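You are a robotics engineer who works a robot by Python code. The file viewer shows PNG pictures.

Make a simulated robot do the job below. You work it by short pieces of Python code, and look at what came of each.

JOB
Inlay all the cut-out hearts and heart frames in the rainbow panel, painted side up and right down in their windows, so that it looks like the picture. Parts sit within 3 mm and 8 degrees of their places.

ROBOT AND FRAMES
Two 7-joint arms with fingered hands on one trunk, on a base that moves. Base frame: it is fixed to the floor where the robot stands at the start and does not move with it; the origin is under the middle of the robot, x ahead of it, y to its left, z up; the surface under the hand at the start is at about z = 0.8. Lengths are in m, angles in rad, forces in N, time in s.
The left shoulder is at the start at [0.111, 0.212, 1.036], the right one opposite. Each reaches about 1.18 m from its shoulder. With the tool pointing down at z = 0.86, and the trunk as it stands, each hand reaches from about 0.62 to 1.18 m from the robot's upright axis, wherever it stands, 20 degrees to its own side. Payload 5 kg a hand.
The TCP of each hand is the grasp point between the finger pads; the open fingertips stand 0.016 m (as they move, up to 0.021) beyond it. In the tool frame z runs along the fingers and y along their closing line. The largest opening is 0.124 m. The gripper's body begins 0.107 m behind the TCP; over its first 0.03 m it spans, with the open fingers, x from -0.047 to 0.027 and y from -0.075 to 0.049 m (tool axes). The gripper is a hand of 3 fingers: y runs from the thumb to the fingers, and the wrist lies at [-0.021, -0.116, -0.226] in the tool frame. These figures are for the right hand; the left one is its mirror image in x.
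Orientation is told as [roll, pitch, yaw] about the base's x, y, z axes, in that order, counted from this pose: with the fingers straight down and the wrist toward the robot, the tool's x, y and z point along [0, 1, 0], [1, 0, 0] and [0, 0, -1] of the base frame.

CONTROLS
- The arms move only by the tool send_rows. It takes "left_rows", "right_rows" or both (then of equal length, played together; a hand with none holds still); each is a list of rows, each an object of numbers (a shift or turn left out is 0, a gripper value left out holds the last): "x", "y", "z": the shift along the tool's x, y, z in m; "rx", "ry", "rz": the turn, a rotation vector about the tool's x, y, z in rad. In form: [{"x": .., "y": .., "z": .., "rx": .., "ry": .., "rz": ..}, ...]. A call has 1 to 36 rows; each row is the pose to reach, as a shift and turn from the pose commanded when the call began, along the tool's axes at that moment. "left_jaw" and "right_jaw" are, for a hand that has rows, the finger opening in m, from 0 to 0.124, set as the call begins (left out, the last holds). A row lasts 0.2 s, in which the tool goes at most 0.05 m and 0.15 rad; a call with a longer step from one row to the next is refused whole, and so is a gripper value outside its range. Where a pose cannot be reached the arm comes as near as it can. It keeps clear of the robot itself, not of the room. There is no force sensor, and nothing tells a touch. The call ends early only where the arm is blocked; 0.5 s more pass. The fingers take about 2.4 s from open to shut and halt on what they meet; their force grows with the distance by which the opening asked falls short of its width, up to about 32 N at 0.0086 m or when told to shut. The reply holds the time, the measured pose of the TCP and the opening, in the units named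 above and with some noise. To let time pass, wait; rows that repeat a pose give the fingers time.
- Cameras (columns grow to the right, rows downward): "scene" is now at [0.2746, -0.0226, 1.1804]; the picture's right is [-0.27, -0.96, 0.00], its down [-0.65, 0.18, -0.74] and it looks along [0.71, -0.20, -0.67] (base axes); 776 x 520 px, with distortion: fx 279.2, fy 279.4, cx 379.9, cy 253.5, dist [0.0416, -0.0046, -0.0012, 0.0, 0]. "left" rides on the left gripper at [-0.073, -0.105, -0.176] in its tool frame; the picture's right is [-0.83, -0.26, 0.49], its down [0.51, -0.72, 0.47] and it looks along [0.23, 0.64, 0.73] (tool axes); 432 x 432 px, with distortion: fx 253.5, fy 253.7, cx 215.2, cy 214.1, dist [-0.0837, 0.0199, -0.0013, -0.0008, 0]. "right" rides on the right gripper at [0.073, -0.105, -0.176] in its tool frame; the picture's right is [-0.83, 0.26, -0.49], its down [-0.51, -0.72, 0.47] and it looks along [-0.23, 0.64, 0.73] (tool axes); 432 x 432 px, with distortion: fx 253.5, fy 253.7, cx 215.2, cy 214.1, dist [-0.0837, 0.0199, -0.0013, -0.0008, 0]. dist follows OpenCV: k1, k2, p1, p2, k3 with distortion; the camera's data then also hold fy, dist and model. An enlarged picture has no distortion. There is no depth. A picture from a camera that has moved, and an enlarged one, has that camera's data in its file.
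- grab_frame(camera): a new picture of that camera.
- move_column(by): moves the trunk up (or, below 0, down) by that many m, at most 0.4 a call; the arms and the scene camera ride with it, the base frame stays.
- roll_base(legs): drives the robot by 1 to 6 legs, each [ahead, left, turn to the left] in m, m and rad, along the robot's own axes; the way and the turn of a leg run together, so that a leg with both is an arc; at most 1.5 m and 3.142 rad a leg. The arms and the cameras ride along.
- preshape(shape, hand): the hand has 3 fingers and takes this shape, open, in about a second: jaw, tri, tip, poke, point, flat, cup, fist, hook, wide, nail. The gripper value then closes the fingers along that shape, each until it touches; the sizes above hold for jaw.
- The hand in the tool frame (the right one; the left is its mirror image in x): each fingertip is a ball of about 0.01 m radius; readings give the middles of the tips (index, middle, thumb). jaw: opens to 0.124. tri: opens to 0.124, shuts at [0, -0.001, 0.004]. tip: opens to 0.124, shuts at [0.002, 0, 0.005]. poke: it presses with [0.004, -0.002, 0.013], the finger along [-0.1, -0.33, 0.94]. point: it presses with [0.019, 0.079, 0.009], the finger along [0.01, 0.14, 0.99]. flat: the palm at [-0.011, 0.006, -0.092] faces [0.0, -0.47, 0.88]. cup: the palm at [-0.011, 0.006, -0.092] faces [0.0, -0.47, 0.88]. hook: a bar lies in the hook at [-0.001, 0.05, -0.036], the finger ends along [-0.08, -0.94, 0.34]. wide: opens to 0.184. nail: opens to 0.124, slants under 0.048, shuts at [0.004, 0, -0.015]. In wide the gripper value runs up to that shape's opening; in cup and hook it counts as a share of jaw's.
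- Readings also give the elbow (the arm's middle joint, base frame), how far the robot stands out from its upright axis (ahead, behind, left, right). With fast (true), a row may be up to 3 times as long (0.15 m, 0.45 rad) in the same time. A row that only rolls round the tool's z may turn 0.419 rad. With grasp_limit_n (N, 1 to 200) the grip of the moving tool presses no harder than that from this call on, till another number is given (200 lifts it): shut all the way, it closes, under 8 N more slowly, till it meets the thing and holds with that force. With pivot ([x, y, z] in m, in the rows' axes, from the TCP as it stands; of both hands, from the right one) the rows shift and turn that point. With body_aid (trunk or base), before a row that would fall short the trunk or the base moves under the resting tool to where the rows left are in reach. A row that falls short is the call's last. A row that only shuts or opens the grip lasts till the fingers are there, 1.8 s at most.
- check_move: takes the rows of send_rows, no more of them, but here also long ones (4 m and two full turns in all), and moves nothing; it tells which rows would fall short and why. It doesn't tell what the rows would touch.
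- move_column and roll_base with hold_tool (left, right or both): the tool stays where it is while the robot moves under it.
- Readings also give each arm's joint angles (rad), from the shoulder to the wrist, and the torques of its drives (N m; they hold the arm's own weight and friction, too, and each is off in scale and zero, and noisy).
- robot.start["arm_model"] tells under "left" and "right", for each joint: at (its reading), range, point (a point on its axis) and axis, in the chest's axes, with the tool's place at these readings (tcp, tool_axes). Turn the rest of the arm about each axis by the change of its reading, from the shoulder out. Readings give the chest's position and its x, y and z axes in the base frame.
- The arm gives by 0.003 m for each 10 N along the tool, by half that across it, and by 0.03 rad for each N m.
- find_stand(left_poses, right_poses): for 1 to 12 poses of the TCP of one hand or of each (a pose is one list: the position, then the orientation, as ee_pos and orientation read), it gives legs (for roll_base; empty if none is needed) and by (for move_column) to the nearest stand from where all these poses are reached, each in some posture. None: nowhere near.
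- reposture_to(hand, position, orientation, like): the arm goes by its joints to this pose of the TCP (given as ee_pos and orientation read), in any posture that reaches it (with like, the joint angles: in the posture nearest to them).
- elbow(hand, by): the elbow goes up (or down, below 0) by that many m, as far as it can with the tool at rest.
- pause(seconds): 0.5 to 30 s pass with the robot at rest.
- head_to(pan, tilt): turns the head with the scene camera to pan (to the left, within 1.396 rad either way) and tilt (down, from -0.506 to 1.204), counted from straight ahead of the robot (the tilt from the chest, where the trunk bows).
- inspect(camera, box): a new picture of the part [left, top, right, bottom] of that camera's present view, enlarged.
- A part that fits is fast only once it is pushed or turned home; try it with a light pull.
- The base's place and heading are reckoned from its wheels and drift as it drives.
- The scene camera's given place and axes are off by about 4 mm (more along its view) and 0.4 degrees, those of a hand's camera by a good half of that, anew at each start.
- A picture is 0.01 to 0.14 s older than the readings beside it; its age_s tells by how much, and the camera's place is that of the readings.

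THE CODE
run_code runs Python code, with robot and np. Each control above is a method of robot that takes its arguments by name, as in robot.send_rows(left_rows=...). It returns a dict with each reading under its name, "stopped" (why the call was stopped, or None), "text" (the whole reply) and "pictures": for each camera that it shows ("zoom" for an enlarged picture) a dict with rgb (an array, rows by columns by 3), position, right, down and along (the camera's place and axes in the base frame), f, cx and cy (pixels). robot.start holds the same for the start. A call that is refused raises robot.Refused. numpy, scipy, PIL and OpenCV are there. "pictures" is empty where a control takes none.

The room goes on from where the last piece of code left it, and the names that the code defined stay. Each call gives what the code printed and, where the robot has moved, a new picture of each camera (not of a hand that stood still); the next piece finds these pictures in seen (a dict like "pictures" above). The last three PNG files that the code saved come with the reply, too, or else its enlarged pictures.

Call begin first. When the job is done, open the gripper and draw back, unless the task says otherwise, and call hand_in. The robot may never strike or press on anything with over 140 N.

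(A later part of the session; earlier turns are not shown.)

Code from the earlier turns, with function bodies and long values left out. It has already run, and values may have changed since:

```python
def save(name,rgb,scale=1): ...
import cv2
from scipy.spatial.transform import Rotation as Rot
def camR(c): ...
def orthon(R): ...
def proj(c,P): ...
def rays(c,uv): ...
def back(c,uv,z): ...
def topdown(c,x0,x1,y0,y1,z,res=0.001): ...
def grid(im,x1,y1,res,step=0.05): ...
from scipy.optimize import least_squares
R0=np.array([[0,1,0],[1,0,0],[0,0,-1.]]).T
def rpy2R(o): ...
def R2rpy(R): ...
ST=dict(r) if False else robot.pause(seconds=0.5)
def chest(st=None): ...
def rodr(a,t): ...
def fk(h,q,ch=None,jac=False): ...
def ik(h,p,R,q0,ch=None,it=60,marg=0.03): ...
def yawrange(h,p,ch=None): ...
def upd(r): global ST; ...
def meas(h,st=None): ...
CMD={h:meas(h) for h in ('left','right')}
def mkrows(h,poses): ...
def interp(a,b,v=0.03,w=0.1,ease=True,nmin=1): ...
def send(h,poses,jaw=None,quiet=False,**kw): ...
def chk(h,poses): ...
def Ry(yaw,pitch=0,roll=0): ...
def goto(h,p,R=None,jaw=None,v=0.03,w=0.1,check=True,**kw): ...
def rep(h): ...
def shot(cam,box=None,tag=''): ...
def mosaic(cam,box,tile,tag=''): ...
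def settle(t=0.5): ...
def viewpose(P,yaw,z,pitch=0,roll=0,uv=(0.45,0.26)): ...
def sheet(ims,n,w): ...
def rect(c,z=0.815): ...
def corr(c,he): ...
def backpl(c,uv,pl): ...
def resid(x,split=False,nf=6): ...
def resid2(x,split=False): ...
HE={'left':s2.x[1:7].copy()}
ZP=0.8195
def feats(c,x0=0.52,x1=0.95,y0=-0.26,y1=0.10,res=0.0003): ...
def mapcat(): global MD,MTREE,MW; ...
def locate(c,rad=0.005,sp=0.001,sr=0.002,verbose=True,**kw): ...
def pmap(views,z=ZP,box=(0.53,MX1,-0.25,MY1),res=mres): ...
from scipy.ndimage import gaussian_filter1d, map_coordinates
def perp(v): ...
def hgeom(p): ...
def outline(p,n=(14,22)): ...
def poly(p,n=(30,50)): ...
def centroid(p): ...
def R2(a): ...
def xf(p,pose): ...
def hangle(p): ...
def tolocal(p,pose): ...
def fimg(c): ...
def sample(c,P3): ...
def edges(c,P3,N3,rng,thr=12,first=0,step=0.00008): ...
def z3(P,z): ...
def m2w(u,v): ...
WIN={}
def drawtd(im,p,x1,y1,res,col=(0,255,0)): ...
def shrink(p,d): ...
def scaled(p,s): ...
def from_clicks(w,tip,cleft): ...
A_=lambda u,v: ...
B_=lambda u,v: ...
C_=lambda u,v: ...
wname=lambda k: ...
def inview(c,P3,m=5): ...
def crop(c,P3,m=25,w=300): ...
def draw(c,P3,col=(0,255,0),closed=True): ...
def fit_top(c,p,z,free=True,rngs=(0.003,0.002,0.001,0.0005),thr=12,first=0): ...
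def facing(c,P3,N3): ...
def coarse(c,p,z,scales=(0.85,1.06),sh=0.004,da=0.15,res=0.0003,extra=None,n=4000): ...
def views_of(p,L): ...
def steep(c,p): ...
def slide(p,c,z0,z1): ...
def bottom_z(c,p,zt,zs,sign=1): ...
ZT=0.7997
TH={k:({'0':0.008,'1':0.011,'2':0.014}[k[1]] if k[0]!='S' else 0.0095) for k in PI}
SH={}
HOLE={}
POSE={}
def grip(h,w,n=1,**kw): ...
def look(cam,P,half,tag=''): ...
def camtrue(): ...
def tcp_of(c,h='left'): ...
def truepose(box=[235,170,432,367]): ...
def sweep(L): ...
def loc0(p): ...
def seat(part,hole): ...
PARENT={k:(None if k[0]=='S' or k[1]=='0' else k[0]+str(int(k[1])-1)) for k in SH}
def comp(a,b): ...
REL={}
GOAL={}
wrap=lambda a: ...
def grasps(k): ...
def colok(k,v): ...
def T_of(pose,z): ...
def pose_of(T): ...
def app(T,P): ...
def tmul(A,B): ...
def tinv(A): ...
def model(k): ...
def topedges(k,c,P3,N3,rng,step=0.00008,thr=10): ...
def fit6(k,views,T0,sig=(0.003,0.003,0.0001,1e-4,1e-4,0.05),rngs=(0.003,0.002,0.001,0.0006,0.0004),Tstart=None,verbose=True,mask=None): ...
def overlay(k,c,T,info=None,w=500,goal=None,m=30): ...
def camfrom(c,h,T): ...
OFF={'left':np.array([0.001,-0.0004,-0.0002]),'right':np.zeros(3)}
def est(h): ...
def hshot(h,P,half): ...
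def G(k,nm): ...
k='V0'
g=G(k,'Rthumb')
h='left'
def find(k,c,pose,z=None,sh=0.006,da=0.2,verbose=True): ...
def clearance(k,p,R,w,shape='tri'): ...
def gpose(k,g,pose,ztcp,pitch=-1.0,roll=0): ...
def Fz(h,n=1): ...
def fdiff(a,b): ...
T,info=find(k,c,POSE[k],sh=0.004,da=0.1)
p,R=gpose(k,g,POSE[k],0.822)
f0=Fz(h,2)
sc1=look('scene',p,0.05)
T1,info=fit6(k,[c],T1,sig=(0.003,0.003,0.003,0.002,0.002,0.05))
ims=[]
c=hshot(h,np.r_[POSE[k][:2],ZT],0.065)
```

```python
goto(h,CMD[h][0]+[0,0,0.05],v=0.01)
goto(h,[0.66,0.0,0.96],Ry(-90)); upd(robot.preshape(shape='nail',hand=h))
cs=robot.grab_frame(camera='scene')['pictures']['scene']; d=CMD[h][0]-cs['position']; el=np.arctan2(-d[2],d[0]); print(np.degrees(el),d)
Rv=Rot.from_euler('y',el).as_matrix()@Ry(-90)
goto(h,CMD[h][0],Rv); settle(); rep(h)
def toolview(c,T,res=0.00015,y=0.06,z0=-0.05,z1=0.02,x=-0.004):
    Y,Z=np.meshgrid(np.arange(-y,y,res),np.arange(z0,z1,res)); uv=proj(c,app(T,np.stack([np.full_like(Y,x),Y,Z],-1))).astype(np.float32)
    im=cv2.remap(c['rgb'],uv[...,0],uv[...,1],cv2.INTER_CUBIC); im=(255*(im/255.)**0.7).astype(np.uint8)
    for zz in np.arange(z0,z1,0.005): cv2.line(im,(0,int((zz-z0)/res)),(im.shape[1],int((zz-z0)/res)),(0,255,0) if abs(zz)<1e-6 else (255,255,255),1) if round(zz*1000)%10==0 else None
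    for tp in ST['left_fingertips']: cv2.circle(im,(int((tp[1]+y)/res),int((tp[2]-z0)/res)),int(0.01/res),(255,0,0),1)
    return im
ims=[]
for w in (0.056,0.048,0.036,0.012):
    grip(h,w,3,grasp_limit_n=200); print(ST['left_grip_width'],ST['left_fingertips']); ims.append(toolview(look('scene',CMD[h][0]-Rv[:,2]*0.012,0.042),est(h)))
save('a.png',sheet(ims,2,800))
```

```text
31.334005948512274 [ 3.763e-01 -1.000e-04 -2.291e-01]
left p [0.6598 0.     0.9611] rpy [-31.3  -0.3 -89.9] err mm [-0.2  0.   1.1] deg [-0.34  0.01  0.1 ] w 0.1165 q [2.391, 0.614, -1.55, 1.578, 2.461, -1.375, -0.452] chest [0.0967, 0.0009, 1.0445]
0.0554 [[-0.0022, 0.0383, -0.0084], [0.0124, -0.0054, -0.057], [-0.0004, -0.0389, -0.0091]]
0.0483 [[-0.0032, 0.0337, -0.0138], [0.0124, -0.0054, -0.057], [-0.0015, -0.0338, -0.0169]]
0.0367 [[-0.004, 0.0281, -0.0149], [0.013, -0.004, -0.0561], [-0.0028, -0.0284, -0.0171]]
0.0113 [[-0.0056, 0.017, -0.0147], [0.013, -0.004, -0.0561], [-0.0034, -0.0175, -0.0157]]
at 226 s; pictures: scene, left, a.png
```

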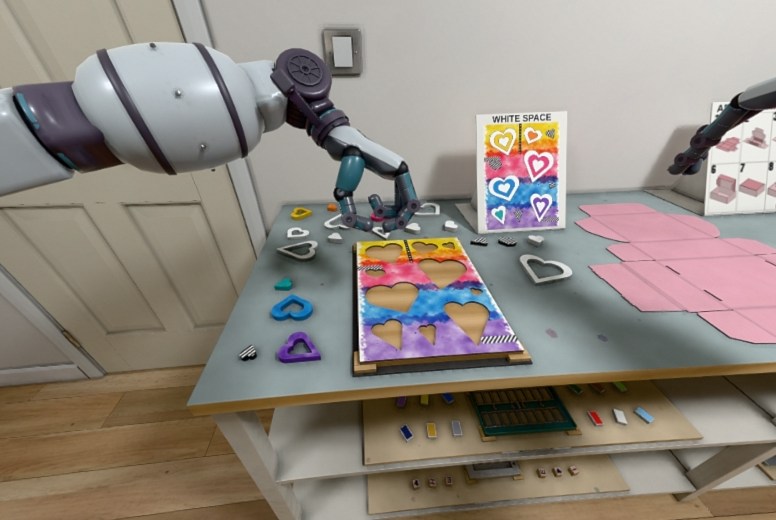

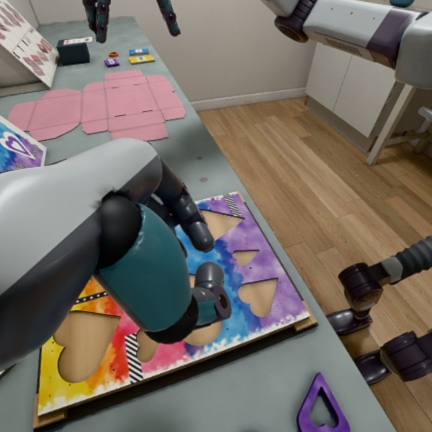

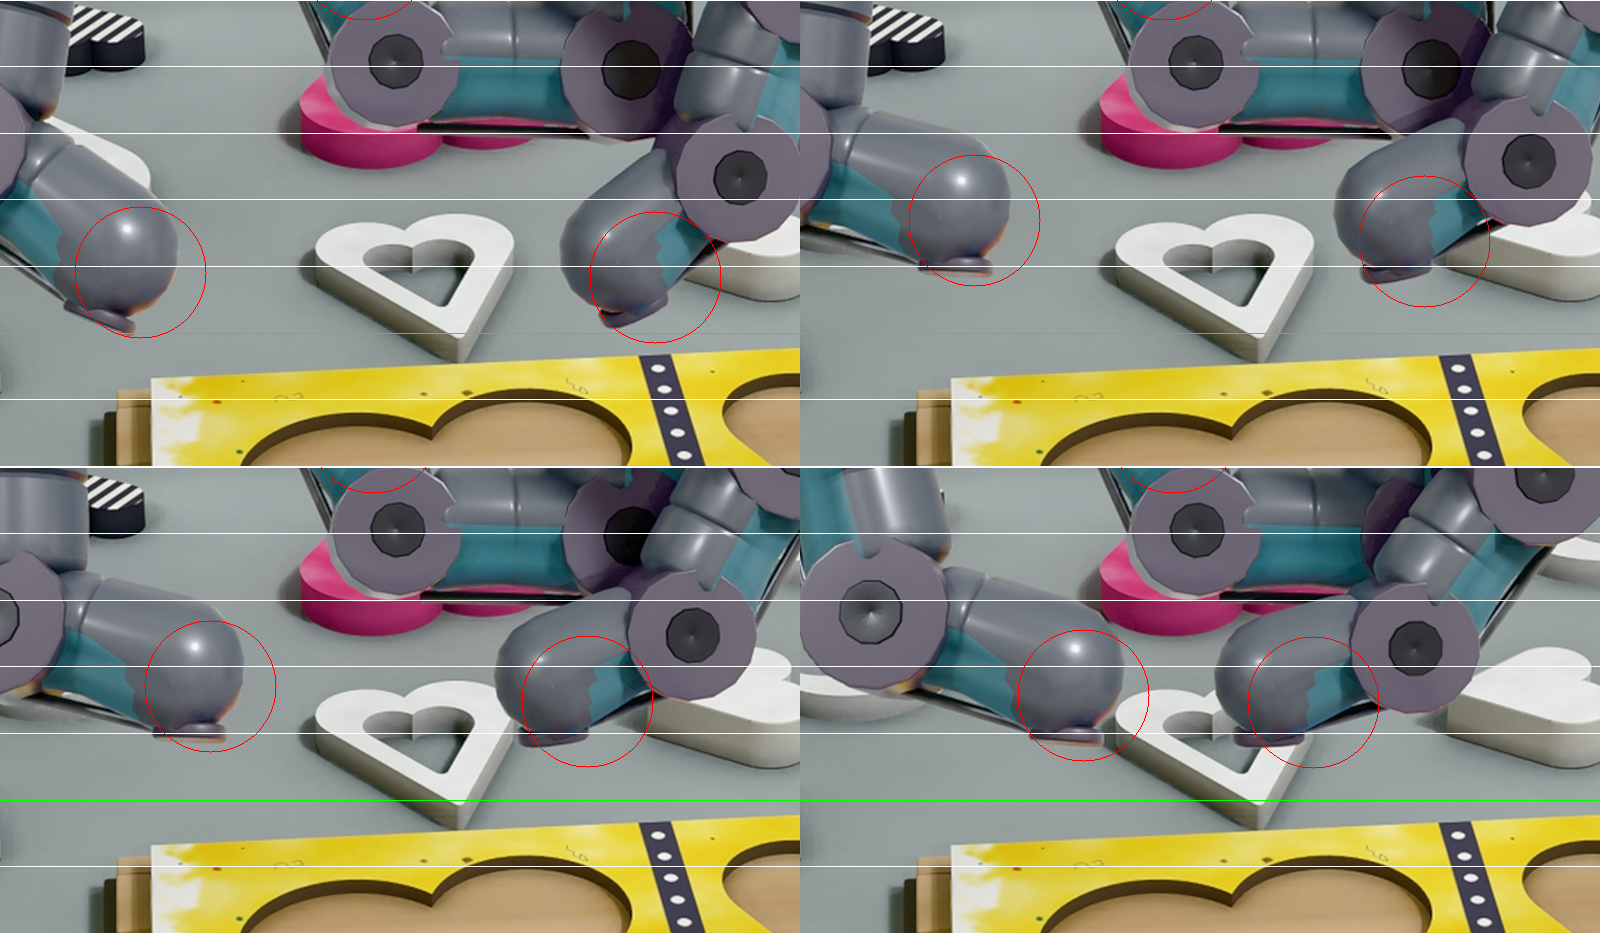

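```python
NZ=-0.0035; NX=-0.0045
def rimgrasps(k):
    c1,r1,c2,r2,t,rt,n1,n2,cl=hgeom(SH[k]); d1,q1,d2,q2,ht,hr,m1,m2,_=hgeom(HOLE[k]); out=[]
    for nm,n,m,ce,re in (('L',n1,m1,d1,q1),('R',n2,m2,d2,q2)):
        a=ht+hr*m; b=ce+re*m; L=np.linalg.norm(b-a); u=(b-a)/L; s=np.clip(-a@u,min(0.016,L-0.006),L-0.006); pin=a+s*u
        w=(t+rt*n-pin)@n
        for who,d in (('thumbin',n),('indexin',-n)):
            out.append(dict(name=nm+who,yaw=np.degrees(np.arctan2(d[1],d[0])),mid=pin+n*w/2,w=w,s=s,L=L,off=-pin@u,n=n))
    return out
def G(k,nm): return [g for g in (rimgrasps(k) if nm.endswith('in') else grasps(k)) if g['name']==nm][0]
for kk in sorted(HOLE):
    print(kk,' | '.join('%s w%.1f s%.0f/%.0f off%.0f pick%.0f put%.0f'%(g['name'],g['w']*1e3,g['s']*1e3,g['L']*1e3,g['off']*1e3,wrap(g['yaw']+np.degrees(POSE[kk][2])),wrap(g['yaw']+np.degrees(GOAL[kk][2]))) for g in rimgrasps(kk)))
def npose(k,g,pose,znail,pitch=0,roll=0):
    mid=pose[:2]+R2(pose[2])@g['mid']; yaw=wrap(g['yaw']+np.degrees(pose[2]))
    R=Rot.from_euler('z',np.radians(yaw)).as_matrix()@Ry(0,pitch,roll)
    return np.r_[mid,znail]-R@np.array([NX,0,NZ]),R
goto(h,CMD[h][0],Ry(-90))
g=G(k,'Rindexin'); p,R=npose(k,g,POSE[k],ZT+0.03)
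goto(h,p+[0,0,0.05],R,jaw=0.018); goto(h,p-OFF[h],R,v=0.012); settle(); rep(h)
c=hshot(h,np.r_[POSE[k][:2],ZT],0.065); T,info=find(k,c,POSE[k],sh=0.005,da=0.1); POSE[k]=pose_of(T)
save('a.png',overlay(k,c,T,info[0],w=500))
```

```text
B0 Lthumbin w9.4 s24/40 off0 pick180 put162 | Lindexin w9.4 s24/40 off0 pick-0 put-18 | Rthumbin w11.3 s21/35 off-0 pick-100 put-118 | Rindexin w11.3 s21/35 off-0 pick80 put62
B1 Lthumbin w9.3 s16/23 off-2 pick-30 put162 | Lindexin w9.3 s16/23 off-2 pick150 put-18 | Rthumbin w11.2 s14/20 off-2 pick50 put-118 | Rindexin w11.2 s14/20 off-2 pick-130 put62
O0 Lthumbin w10.2 s10/16 off1 pick105 put121 | Lindexin w10.2 s10/16 off1 pick-75 put-59 | Rthumbin w8.3 s14/20 off-2 pick-172 put-156 | Rindexin w8.3 s14/20 off-2 pick8 put24
P0 Lthumbin w10.3 s36/51 off0 pick90 put116 | Lindexin w10.3 s36/51 off0 pick-90 put-64 | Rthumbin w9.4 s36/52 off-0 pick-165 put-140 | Rindexin w9.4 s36/52 off-0 pick15 put40
P1 Lthumbin w10.3 s21/29 off-0 pick-39 put116 | Lindexin w10.3 s21/29 off-0 pick141 put-64 | Rthumbin w9.4 s21/29 off-0 pick66 put-140 | Rindexin w9.4 s21/29 off-0 pick-114 put40
T0 Lthumbin w6.7 s20/26 off-0 pick131 put144 | Lindexin w6.7 s20/26 off-0 pick-49 put-36 | Rthumbin w8.1 s19/25 off1 pick-108 put-95 | Rindexin w8.1 s19/25 off1 pick72 put85
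V0 Lthumbin w6.9 s38/53 off-0 pick32 put117 | Lindexin w6.9 s38/53 off-0 pick-148 put-63 | Rthumbin w7.6 s38/50 off0 pick154 put-121 | Rindexin w7.6 s38/50 off0 pick-26 put59
V1 Lthumbin w6.8 s22/30 off0 pick-175 put117 | Lindexin w6.8 s22/30 off0 pick5 put-63 | Rthumbin w7.5 s22/28 off0 pick-53 put-121 | Rindexin w7.5 s22/28 off0 pick127 put59
Y0 Lthumbin w8.5 s27/39 off0 pick-42 put153 | Lindexin w8.5 s27/39 off0 pick138 put-27 | Rthumbin w9.0 s26/40 off0 pick53 put-112 | Rindexin w9.0 s26/40 off0 pick-127 put68
Y1 Lthumbin w8.5 s16/22 off-0 pick-131 put153 | Lindexin w8.5 s16/22 off-0 pick49 put-27 | Rthumbin w8.9 s16/23 off-1 pick-36 put-112 | Rindexin w8.9 s16/23 off-1 pick144 put68
left p [0.8289 0.2069 0.8278] rpy [  0.2  -0.2 -25.5] err mm [ 1.2 -0.2  1.4] deg [ 0.06 -0.28  0.01] w 0.0166 q [2.494, 0.941, -1.869, 1.81, 1.377, -0.859, 0.527] chest [0.095, -0.0003, 1.049]
fit V0 inl [(117, 142)] d mm [ 0.31  0.02 -0.06] deg [ 0.    0.   -0.15] sd [0.08 0.04 0.1 ] [0.01 0.01 0.11]
at 234 s; pictures: scene, left, a.png
```

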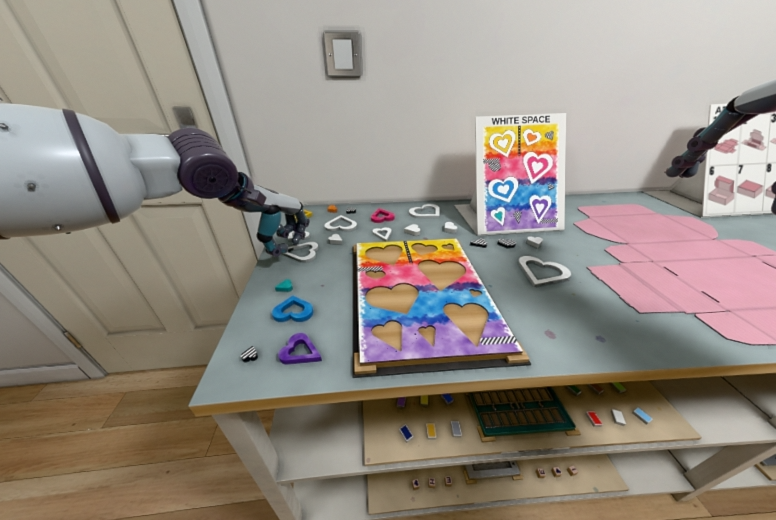

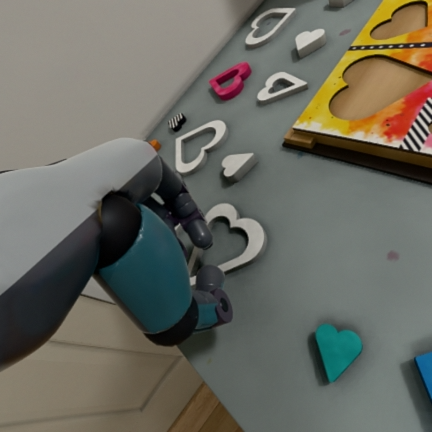

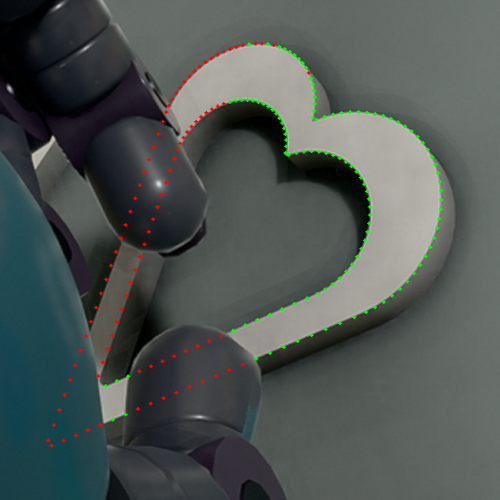

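```python
def touchdown(h,n=10,thr=1.8,verbose=True):
    settle(); f0=Fz(h,2); L=[]
    for i in range(n):
        send(h,[(CMD[h][0]-[0,0,0.001],CMD[h][1])]*2); f=fdiff(f0,Fz(h)); L.append((round(CMD[h][0][2],4),round(f,1)))
        if f>thr: break
    if verbose: print('touch',[(float(a),b) for a,b in L])
    return CMD[h][0][2]+max(f,0)/2500,f0,f>thr
p,R=npose(k,g,POSE[k],ZT+0.005); goto(h,p-OFF[h],R,v=0.006)
zt,f0,ok=touchdown(h); print('touch z',zt)
ims=[look('scene',p,0.04)['rgb']]
goto(h,np.r_[CMD[h][0][:2],zt+0.004],v=0.004); grip(h,0.0,4,grasp_limit_n=5); print(ST['left_grip_width'],ST['left_fingertips'],fdiff(f0,Fz(h)))
ims.append(look('scene',p,0.04)['rgb'])
c=hshot(h,np.r_[POSE[k][:2],ZT],0.065); T1,info=fit6(k,[c],T,sig=(0.003,0.003,0.003,0.03,0.03,0.05)); INH=tmul(tinv(est(h)),T1)
goto(h,CMD[h][0]+[0,0,0.012],v=0.004); settle(); print(ST['left_grip_width'],ST['left_fingertips'],fdiff(f0,Fz(h)))
ims.append(look('scene',p,0.04)['rgb'])
Tp=tmul(est(h),INH); c=hshot(h,Tp[0],0.065); T3,info=fit6(k,[c],Tp,sig=(0.003,0.003,0.003,0.05,0.05,0.05))
save('a.png',overlay(k,c,T3,info[0],w=500)); save('b.png',sheet(ims,3,520))
```

```text
touch [(0.8004, 0.6), (0.7994, 0.7), (0.7984, 0.0), (0.7974, 0.3), (0.7964, 0.4), (0.7954, 0.1), (0.7944, 0.9), (0.7934, 4.0)]
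touch z 0.7950020036890468
0.0 [[-0.0062, 0.0097, -0.0136], [0.013, -0.0039, -0.0663], [-0.0032, -0.0131, -0.0163]] 1.2598047370609904
fit V0 inl [(120, 121)] d mm [-1.81 -0.03 -1.84] deg [ 0.13  0.07 -2.6 ] sd [0.6  0.16 0.81] [0.32 0.3  0.14]
0.0 [[-0.0062, 0.0096, -0.0127], [0.0125, -0.004, -0.0677], [-0.0022, -0.0124, -0.0162]] 0.2666265038610116
fit V0 inl [(128, 130)] d mm [-1.44 -1.47 -0.62] deg [ 3.22 -2.96 -4.95] sd [0.57 0.15 0.8 ] [0.33 0.31 0.13]
at 245 s; pictures: scene, left, a.png, b.png
```

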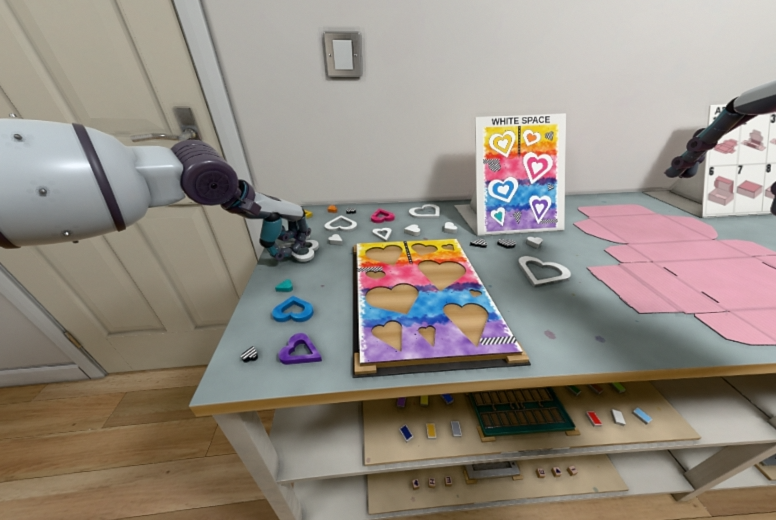

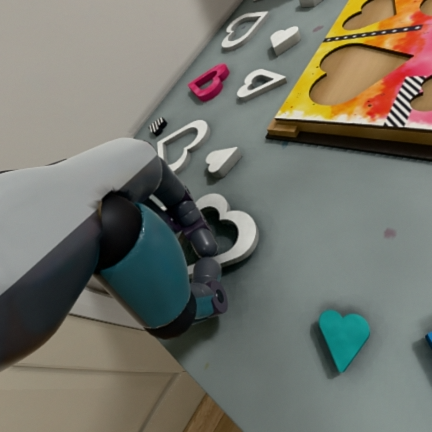

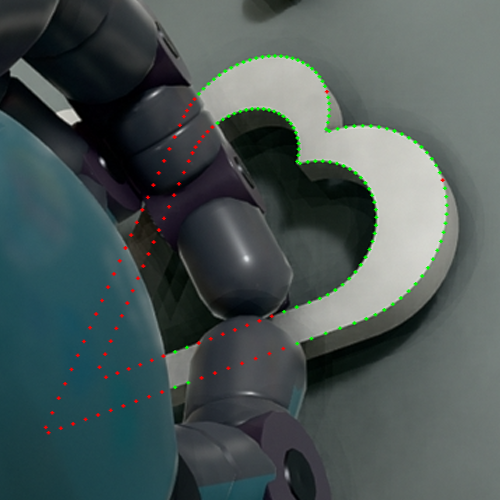

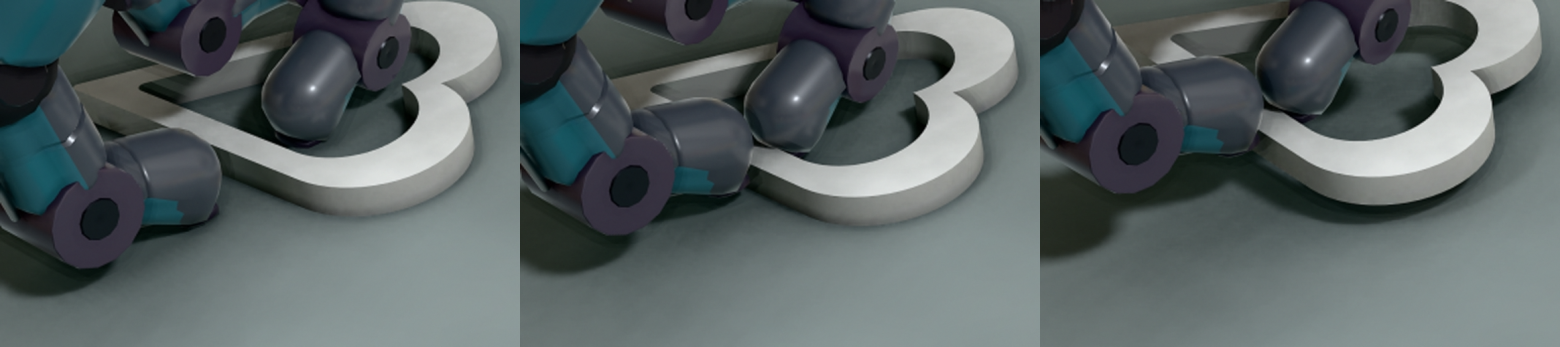

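```python
NZ=-0.0047
def showinh(I): print('  inhand',(I[0]*1000).round(2),np.degrees(Rot.from_matrix(R0@I[1]).as_euler('ZYX'))[::-1].round(2))
def track(k,h,I,rngs=(0.003,0.002,0.001,0.0006,0.0004),sig=(0.003,0.003,0.003,0.05,0.05,0.05),verbose=True):
    Tp=tmul(est(h),I); half=np.linalg.norm(poly(SH[k]),axis=1).max()+0.006
    c=hshot(h,Tp[0],max(half,0.03)); T,info=fit6(k,[c],Tp,sig=sig,rngs=rngs,verbose=verbose); I=tmul(tinv(est(h)),T)
    if verbose: showinh(I)
    return I,c,T,info
INH=tmul(tinv(est(h)),T3); showinh(INH)
settle(2); INH,c,T,info=track(k,h,INH)
goto(h,CMD[h][0]+[0,0,0.04],v=0.008); settle(); INH,c,T,info=track(k,h,INH)
settle(5); INH,c,T,info=track(k,h,INH)
save('a.png',overlay(k,c,T,info[0],w=500))
```

```text
inhand [-6.88 24.04  1.6 ] [  2.23   3.82 -71.7 ]
fit V0 inl [(126, 127)] d mm [0.39 0.6  0.68] deg [-0.22 -1.47  2.29] sd [0.58 0.16 0.8 ] [0.34 0.32 0.14]
  inhand [-6.08 24.22  0.91] [  3.72   3.91 -69.31]
fit V0 inl [(121, 122)] d mm [ 0.48 -0.17 -0.71] deg [-0.09 -0.41  0.05] sd [0.6  0.16 0.83] [0.36 0.33 0.15]
  inhand [-5.95 24.77  1.62] [  4.13   3.89 -69.24]
fit V0 inl [(119, 122)] d mm [ 0.08 -0.02 -0.09] deg [ 0.   -0.03 -0.  ] sd [0.6  0.16 0.84] [0.36 0.34 0.15]
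  inhand [-5.92 24.85  1.71] [  4.16   3.9  -69.24]
at 255 s; pictures: scene, left, a.png
```

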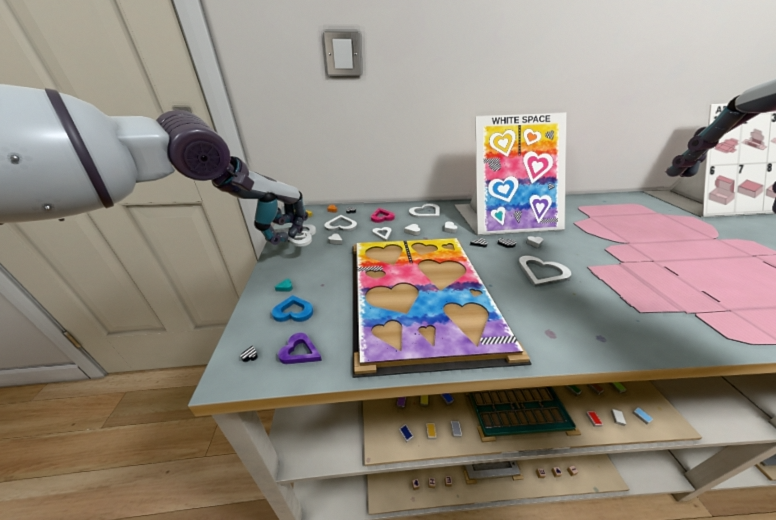

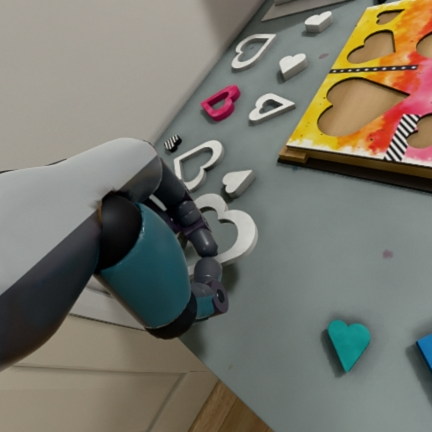

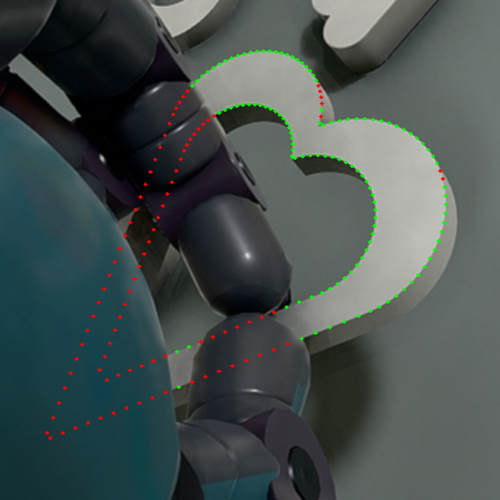

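```python
cs=look('scene',[0.72,-0.08,ZP],0.13)
o=locate(cs,rad=0.012,sp=0.005,sr=0.01)
def hediff(c,o):
    R=orthon(camR(c)); return np.r_[R.T@(o['position']-c['position']),Rot.from_matrix(R.T@orthon(camR(o))).as_rotvec()]
HE['scene']=hediff(cs,o); print(HE['scene'])
ZW=ZP-0.004
def lbox(c,m=0.0):
    H,W=c['rgb'].shape[:2]; P=back(c,[[0,0],[W,0],[0,H],[W,H]],ZP); lo=P.min(0); hi=P.max(0)
    return dict(x0=max(0.53,lo[0]),x1=min(0.89,hi[0]),y0=max(-0.23,lo[1]),y1=min(0.06,hi[1]))
def hloc(h,P,half=0.075,verbose=True):
    c=hshot(h,P,half); o=locate(c,verbose=verbose,sp=0.002,sr=0.004,**lbox(c))
    return o
def sloc(P,half=0.06,verbose=True):
    c=look('scene',P,half); return locate(c,verbose=verbose,sp=0.0015,sr=0.002,rad=0.006,**lbox(c))
def handfor(Tpart,I): return tmul(Tpart,tinv(I))
Tg=T_of(GOAL[k],ZP+0.05); p,R=handfor(Tg,INH); print(p,np.degrees(R2rpy(R)))
goto(h,CMD[h][0]+[0,0,0.02],v=0.01)
goto(h,p-OFF[h],R,v=0.02,w=0.06); goto(h,p-OFF[h]-[0,0,0.035],R,v=0.008); settle(); rep(h)
INH,c,T,info=track(k,h,INH)
c=hloc(h,T[0]); cs=sloc(T[0])
Th=tcp_of(c); print('true-cmd',((Th[0]-CMD[h][0])*1000).round(2))
T,info=fit6(k,[c,cs],tmul(Th,INH),sig=(0.003,0.003,0.003,0.05,0.05,0.05))
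save('a.png',sheet([overlay(k,c,T,info[0]),overlay(k,cs,T,info[1])],2,600))
```

```text
locate n 1010 / 1493 d [ 1.3  2.8  2.6 -3.4  6.1  7.2] rms 0.24 shift [-7.93 -3.18]
[ 0.00131431  0.00278558  0.00256657 -0.00337564  0.00606121  0.00720229]
[ 0.60419861 -0.17546543  0.87176331] [-5.11986543  2.51424738 64.18046958]
left p [ 0.6051 -0.1756  0.8372] rpy [-5.2  2.4 64. ] err mm [ 1.9 -0.5  0.2] deg [ 0.06 -0.13 -0.18] w 0.0 q [2.583, -0.01, -1.792, 1.827, 1.621, -1.847, 2.911] chest [0.0967, 0.0005, 1.0438]
fit V0 inl [(108, 108)] d mm [ 0.34 -0.58  0.35] deg [ 0.54  0.9  -0.58] sd [0.13 0.44 0.68] [0.35 0.29 0.16]
  inhand [-6.36 24.47  1.42] [  4.58   4.88 -69.74]
locate n 133 / 147 d [-0.7 -0.4 -0.3  2.   0.3  0.8] rms 0.51 shift [0.46 1.21]
locate n 110 / 134 d [-0.1  0.3 -0.2  0.7  0.1 -0.2] rms 0.27 shift [ 0.16 -0.01]
true-cmd [1.14 0.25 0.65]
fit V0 inl [(101, 103), (44, 57)] d mm [-0.17 -0.56  0.9 ] deg [-0.27  0.25  0.07] sd [0.05 0.05 0.08] [0.16 0.15 0.11]
at 265 s; pictures: scene, left, a.png
```

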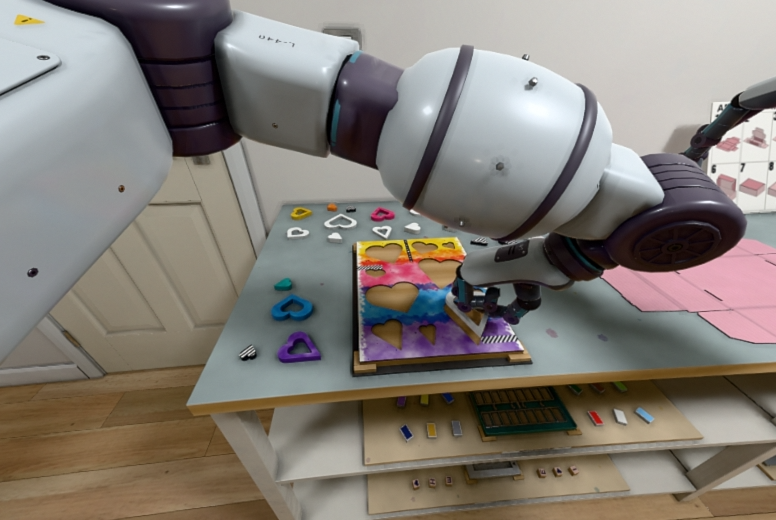

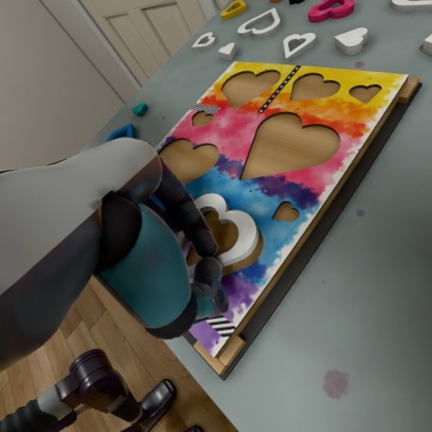

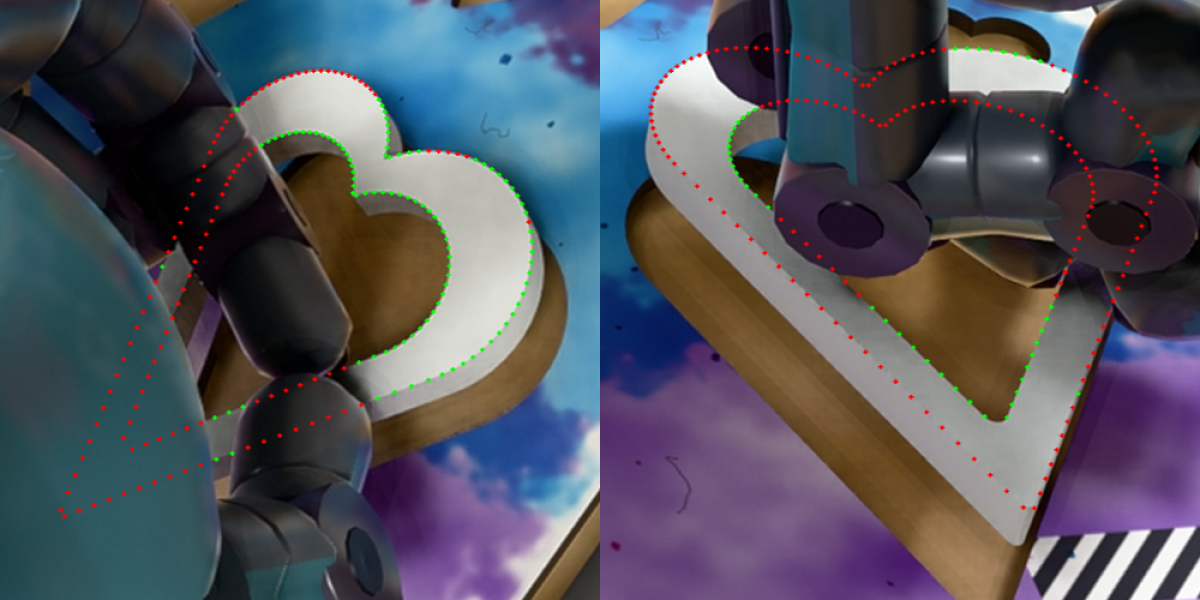

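```python
def colok(k,v):
    R_,G,B=v[...,0],v[...,1],v[...,2]; mx=v.max(-1)+1e-6; mn=v.min(-1)
    if k[0]=='S' or k[1] in '02': return (mn/mx>0.8)&(mx>70)
    return {'Y':(R_>60)&(G>0.65*R_)&(G<R_)&(B<0.45*R_),'O':(R_>60)&(G>0.3*R_)&(G<0.68*R_)&(B<0.4*R_),'P':(R_>60)&(G<0.55*R_)&(B>G)&(B<0.8*R_),
      'B':(B>55)&(R_<0.5*B)&(G>0.45*B)&(G<0.88*B),'V':(B>45)&(G<0.62*B)&(R_>0.42*B)&(R_<0.92*B),'T':(G>50)&(R_<0.4*G)&(B>0.72*G)&(B<1.12*G)}[k[0]]
def botedges(k,c,P3,N3,rng,step=0.00008):
    s=np.arange(-rng-0.0007,rng+0.0007,step)
    v,ok=sample(c,P3[:,None,:]+s[None,:,None]*N3[:,None,:])
    vs=gaussian_filter1d(v,1.5,axis=1); g=np.linalg.norm(gaussian_filter1d(v,2,axis=1,order=1),axis=2)*(0.0005/step)
    pk=np.zeros_like(g,bool); pk[:,1:-1]=(g[:,1:-1]>=g[:,2:])&(g[:,1:-1]>g[:,:-2]); pk&=(np.abs(s)<=rng)[None]&(g>18)
    vi=np.roll(vs,7,axis=1)
    pk&=(vi.max(2)<50) if k[0]=='S' else colok(k,vi*1.5)
    kk=np.where(pk,g,-9).argmax(1).clip(1,len(s)-2); i=np.arange(len(kk)); good=pk[i,kk]&ok.all(1)
    a,b,d=g[i,kk-1],g[i,kk],g[i,kk+1]; return s[kk]+step*np.clip(0.5*(a-d)/(a-2*b+d-1e-9),-1,1),good
def fit6(k,views,T0,sig=(0.003,0.003,0.0001,1e-4,1e-4,0.05),rngs=(0.003,0.002,0.001,0.0006,0.0004),Tstart=None,verbose=True,bottom=False):
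    P,Nn=model(k); h=TH[k]-0.00015; PL=z3(P,h); PB=z3(P,0.0001); NL=z3(Nn,0); TL=z3(np.c_[-Nn[:,1],Nn[:,0]],0); sig=np.array(sig); piv=np.array([0,0,h])
    def mk(x):
        R=Rot.from_rotvec(x[3:]).as_matrix()@T0[1]; return T0[0]+T0[1]@piv+x[:3]-R@piv,R
    x=np.zeros(6)
    if Tstart is not None: x=np.r_[Tstart[0]+Tstart[1]@piv-T0[0]-T0[1]@piv,Rot.from_matrix(Tstart[1]@T0[1].T).as_rotvec()]
    for rng in rngs:
        T=mk(x); ob=[]; ob2=[]; N3=NL@T[1].T; T3=TL@T[1].T
        for c in views:
            P3=app(T,PL); off,good=topedges(k,c,P3,N3,rng); fa=facing(c,P3,N3)
            E=P3+N3*off[:,None]; n=np.cross(T3,E-c['position']); n/=np.linalg.norm(n,axis=1,keepdims=True)
            ob.append((PL,good,n,E,c.get('w',1.0)))
            if bottom and rng<=0.001:
                P3=app(T,PB); off,good=botedges(k,c,P3,N3,rng); good&=fa*TH[k]>0.002
                E=P3+N3*off[:,None]; n=np.cross(T3,E-c['position']); n/=np.linalg.norm(n,axis=1,keepdims=True)
                ob2.append((PB,good,n,E,0.7*c.get('w',1.0)))
        def f(x):
            Tx=mk(x); r=np.concatenate([((app(Tx,Q)-E)*n).sum(1)[good]*w for Q,good,n,E,w in ob+ob2])
            sc=max(0.0001,rng*0.2); r=np.sign(r)*np.sqrt(np.log1p((r/sc)**2))*sc/0.00025
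            return np.r_[r,x/sig]
        s=least_squares(f,x,x_scale=0.001); x=s.x
    T=mk(x); info=[]
    for Q,good,n,E,w in ob+ob2:
        r=((app(T,Q)-E)*n).sum(1); info.append((good&(np.abs(r)<0.00018),E,good))
    sd=np.sqrt(np.diag(np.linalg.pinv(s.jac.T@s.jac)))
    if verbose: print('fit',k,[(int(i[0].sum()),int(i[2].sum())) for i in info],'d',(x[:3]*1000).round(2),np.degrees(x[3:]).round(2),'sd',(sd[:3]*1000).round(2),np.degrees(sd[3:]).round(2))
    fit6.sd=sd
    return T,info
def target_outline(k): return WIN[wname(k)] if PARENT[k] is None else xf(HOLE[PARENT[k]],POSE[PARENT[k]])
def goal(k): return GOAL[k] if PARENT[k] is None else comp(POSE[PARENT[k]],REL[k])
def rimz(k): return ZP if PARENT[k] is None else ZW+TH[PARENT[k]]
def gaps(k,T):
    H,Nn=outline(target_outline(k)); Q=app(T,z3(outline(SH[k])[0],0))[:,:2]; return ((H-Q)*Nn).sum(1)*1000
def status(k,T):
    e=pose_of(T)-goal(k); zb=(app(T,z3(outline(SH[k])[0],0))[:,2]-rimz(k))*1000; n=T[1][:,2]
    print('  %s err xy %s yaw %.2f | tilt(rx,ry) %s | bottom over rim %.1f..%.1f (floor %.1f) | margin %.2f'%(k,(e[:2]*1000).round(2),wrap(np.degrees(e[2])),np.degrees([-n[1],n[0]]).round(1),zb.min(),zb.max(),(ZW-rimz(k))*1000,gaps(k,T).min()))
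def observe(k,h,I,scene=True,verbose=False,sig=(0.002,0.002,0.002,0.04,0.04,0.04),rngs=(0.002,0.001,0.0006,0.0004),bottom=True,Tp=None):
    P=(Tp or tmul(est(h),I))[0]; half=np.linalg.norm(poly(SH[k]),axis=1).max()
    c=hloc(h,P,max(0.06,half+0.015),verbose); Th=tcp_of(c,h)
    if c.get('located'): OFF[h]=Th[0]-CMD[h][0]
    views=[c]
    if scene:
        cs=sloc(P,0.055,verbose)
        if cs.get('located'): views.append(cs)
    T,info=fit6(k,views,Tp or tmul(Th,I),sig=sig,rngs=rngs,bottom=bottom)
    status(k,T); observe.last=(k,views,T,info); observe.Th=Th
    return T,tmul(tinv(Th),T)
def pic(name='a.png',w=500):
    k,views,T,info=observe.last; save(name,sheet([overlay(k,c,T,i,w=w) for c,i in zip(views,info)],len(views),w))
def stepcmd(h,d,da):
    p,R=CMD[h]; return p+np.array(d)/1000,rpy2R(R2rpy(R)+np.radians(da))
def beststep(k,h,T,dz,level=True,tilt=(0,0)):
    Th=observe.Th; I=tmul(tinv(Th),T); o=R2rpy(CMD[h][1]); dR=Th[1]@CMD[h][1].T
    Tg=T_of(goal(k),rimz(k)+dz); Tg=(Tg[0],Rot.from_rotvec(np.radians([*tilt,0])).as_matrix()@Tg[1])
    pg,Rg=handfor(Tg,I); da0=np.round(wrap(np.degrees(R2rpy(dR.T@Rg)-o))*2)/2
    if not level: da0[:2]=0; da0[2]=np.round(wrap(np.degrees(goal(k)[2]-pose_of(T)[2]))*2)/2
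    best=None
    for y in (-1,-0.5,0,0.5,1):
        da=da0+[0,0,y]; R=dR@rpy2R(o+np.radians(da)); d0=np.round((Tg[0]-R@I[0]-Th[0])*1000)
        for i in (-1,0,1):
            for j in (-1,0,1):
                d=d0+[i,j,0]; m=gaps(k,tmul((Th[0]+d/1000,R),I)).min()
                if best is None or m>best[0]: best=(m,d,da)
    print('  step',best[1],best[2],'-> margin %.2f'%best[0]); return best
T,INH=observe(k,h,tmul(tinv(Th),T))
for it in range(3):
    m,d,da=beststep(k,h,T,0.002,level=it<2)
    if not d.any() and not da.any(): break
    p,R=stepcmd(h,d,da); goto(h,p,R,v=0.005,check=False); settle(); T,INH=observe(k,h,INH)
pic()
```

```text
fit V0 [(127, 129), (59, 73), (23, 23), (37, 38)] d [-0.03 -0.   -0.06] [-0.03 -0.03 -0.03] sd [0.04 0.04 0.06] [0.12 0.11 0.09]
  V0 err xy [ 0.19 -0.51] yaw -0.62 | tilt(rx,ry) [0.3 1.1] | bottom over rim 16.3..18.2 (floor -4.0) | margin -0.35
  step [  0.   0. -15.] [-1.   0.   0.5] -> margin 0.01
fit V0 [(128, 132), (103, 106), (17, 22), (32, 32)] d [-0.03 -0.06  0.23] [ 0.06  0.18 -0.09] sd [0.04 0.03 0.05] [0.1  0.1  0.07]
  V0 err xy [ 0.41 -0.56] yaw -0.20 | tilt(rx,ry) [-0.1  0.2] | bottom over rim 1.7..2.1 (floor -4.0) | margin -0.34
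  step [0. 0. 0.] [0.  0.  0.5] -> margin -0.12
fit V0 [(127, 129), (101, 106), (19, 21), (31, 32)] d [ 0.02  0.08 -0.15] [ 0.04 -0.01  0.  ] sd [0.04 0.03 0.06] [0.11 0.1  0.07]
  V0 err xy [ 0.31 -0.39] yaw 0.31 | tilt(rx,ry) [-0.1  0.3] | bottom over rim 1.6..2.1 (floor -4.0) | margin -0.14
  step [0. 0. 0.] [0. 0. 0.] -> margin -0.14
at 268 s; pictures: scene, left, a.png
```

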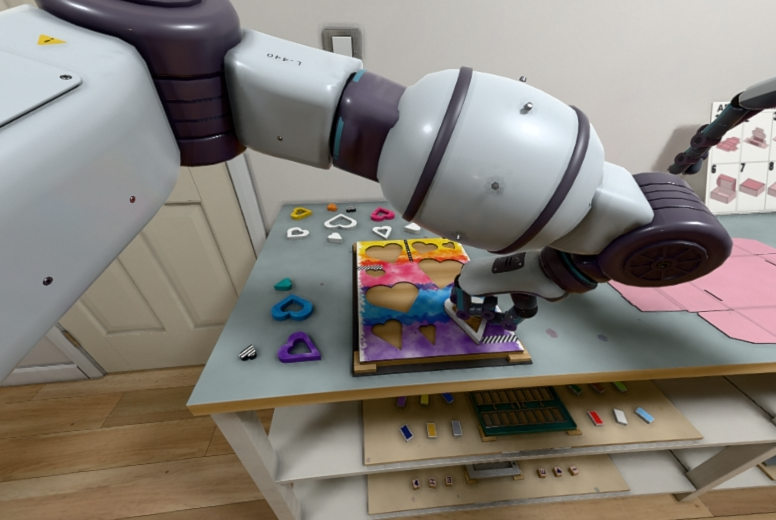

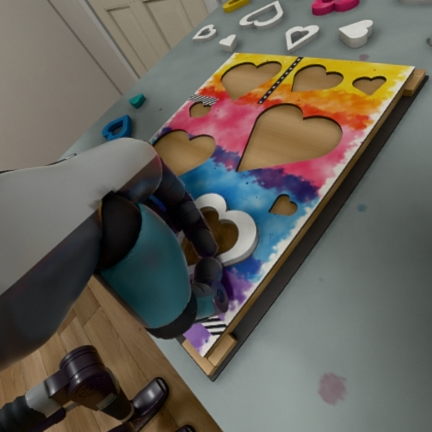

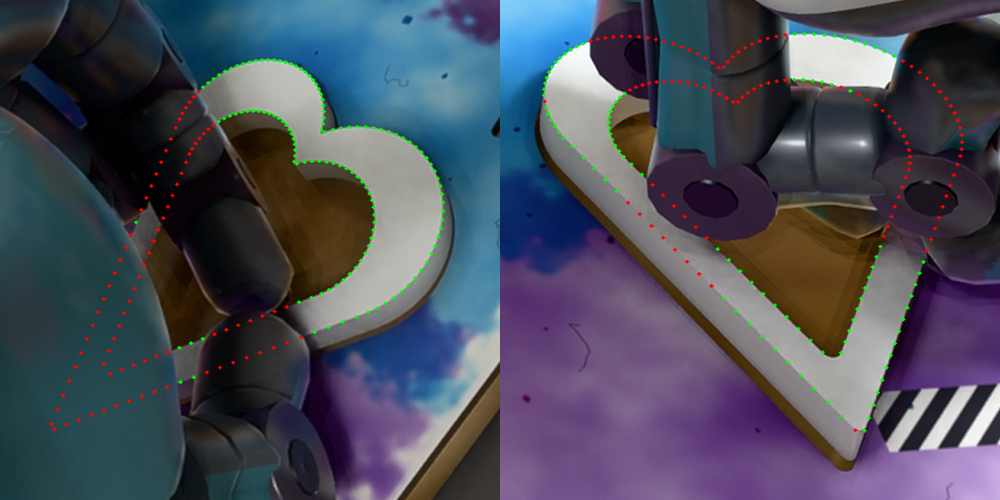

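```python
f0=Fz(h,2)
def nudge(h,d,da=(0,0,0),n=2):
    p,R=stepcmd(h,d,da); ps=interp(CMD[h],(p,R),v=0.002,w=0.03,ease=False); send(h,ps+[(p,R)]*(n-1))
for i in range(4):
    nudge(h,[0,0,-1]); f=fdiff(f0,Fz(h)); T,INH=observe(k,h,INH); print('  F %.1f'%f); 
    if f>2.5: break
pic()
```

```text
fit V0 [(128, 130), (103, 107), (19, 22), (31, 32)] d [-0.01 -0.05  0.09] [-0.02  0.03 -0.01] sd [0.04 0.03 0.06] [0.11 0.1  0.07]
  V0 err xy [ 0.27 -0.4 ] yaw 0.30 | tilt(rx,ry) [-0.1  0.3] | bottom over rim 1.6..2.1 (floor -4.0) | margin -0.13
  F -0.1
fit V0 [(129, 132), (102, 105), (16, 21), (31, 32)] d [ 0.03  0.04 -0.05] [ 0.   -0.03 -0.01] sd [0.04 0.03 0.05] [0.11 0.1  0.07]
  V0 err xy [ 0.36 -0.37] yaw 0.30 | tilt(rx,ry) [-0.1  0.3] | bottom over rim 0.4..0.9 (floor -4.0) | margin -0.18
  F 0.1
fit V0 [(131, 133), (105, 108), (16, 20), (29, 30)] d [0.01 0.   0.01] [-0.03 -0.04 -0.02] sd [0.04 0.03 0.05] [0.1  0.1  0.07]
  V0 err xy [ 0.4  -0.36] yaw 0.28 | tilt(rx,ry) [-0.2  0.2] | bottom over rim -0.9..-0.5 (floor -4.0) | margin -0.20
  F -0.4
fit V0 [(131, 132), (103, 107), (6, 19), (1, 12)] d [-0.07  0.01  0.16] [-0.44 -0.79  0.1 ] sd [0.04 0.03 0.06] [0.11 0.11 0.08]
  V0 err xy [ 0.35 -0.42] yaw 0.37 | tilt(rx,ry) [-0.6 -0.6] | bottom over rim -2.2..-1.0 (floor -4.0) | margin -0.20
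  F -0.4
at 271 s; pictures: scene, left, a.png
```

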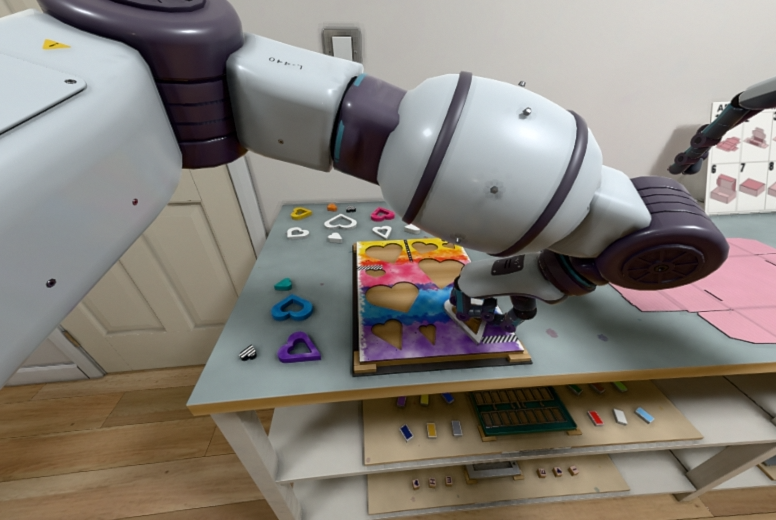

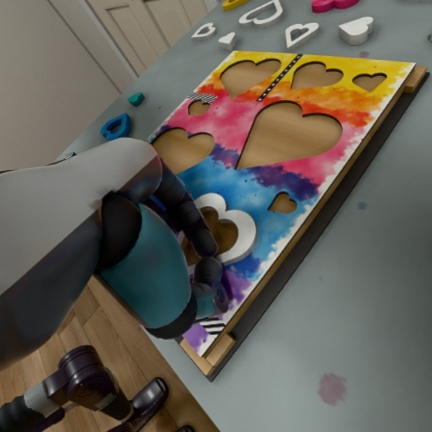

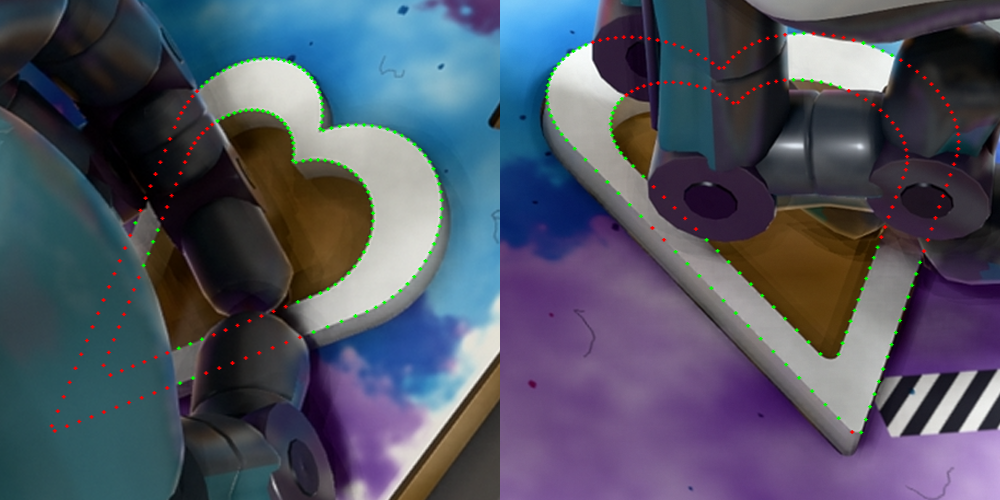

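```python
nudge(h,[0,0,-1]); f=fdiff(f0,Fz(h)); T,INH=observe(k,h,INH,bottom=False); print('  F %.1f'%f)
n=T[1][:,2]
if np.degrees(np.arccos(n[2]))>1.2:
    nudge(h,[-1,1,0]); f=fdiff(f0,Fz(h)); T,INH=observe(k,h,INH,bottom=False); print('  F %.1f'%f)
pic()
```

```text
fit V0 [(131, 132), (102, 107)] d [ 0.09 -0.06 -0.16] [ 0.45  0.79 -0.13] sd [0.04 0.03 0.06] [0.11 0.1  0.08]
  V0 err xy [ 0.33 -0.37] yaw 0.24 | tilt(rx,ry) [-0.1  0.2] | bottom over rim -2.9..-2.5 (floor -4.0) | margin -0.15
  F -1.2
at 271 s; pictures: scene, a.png
```

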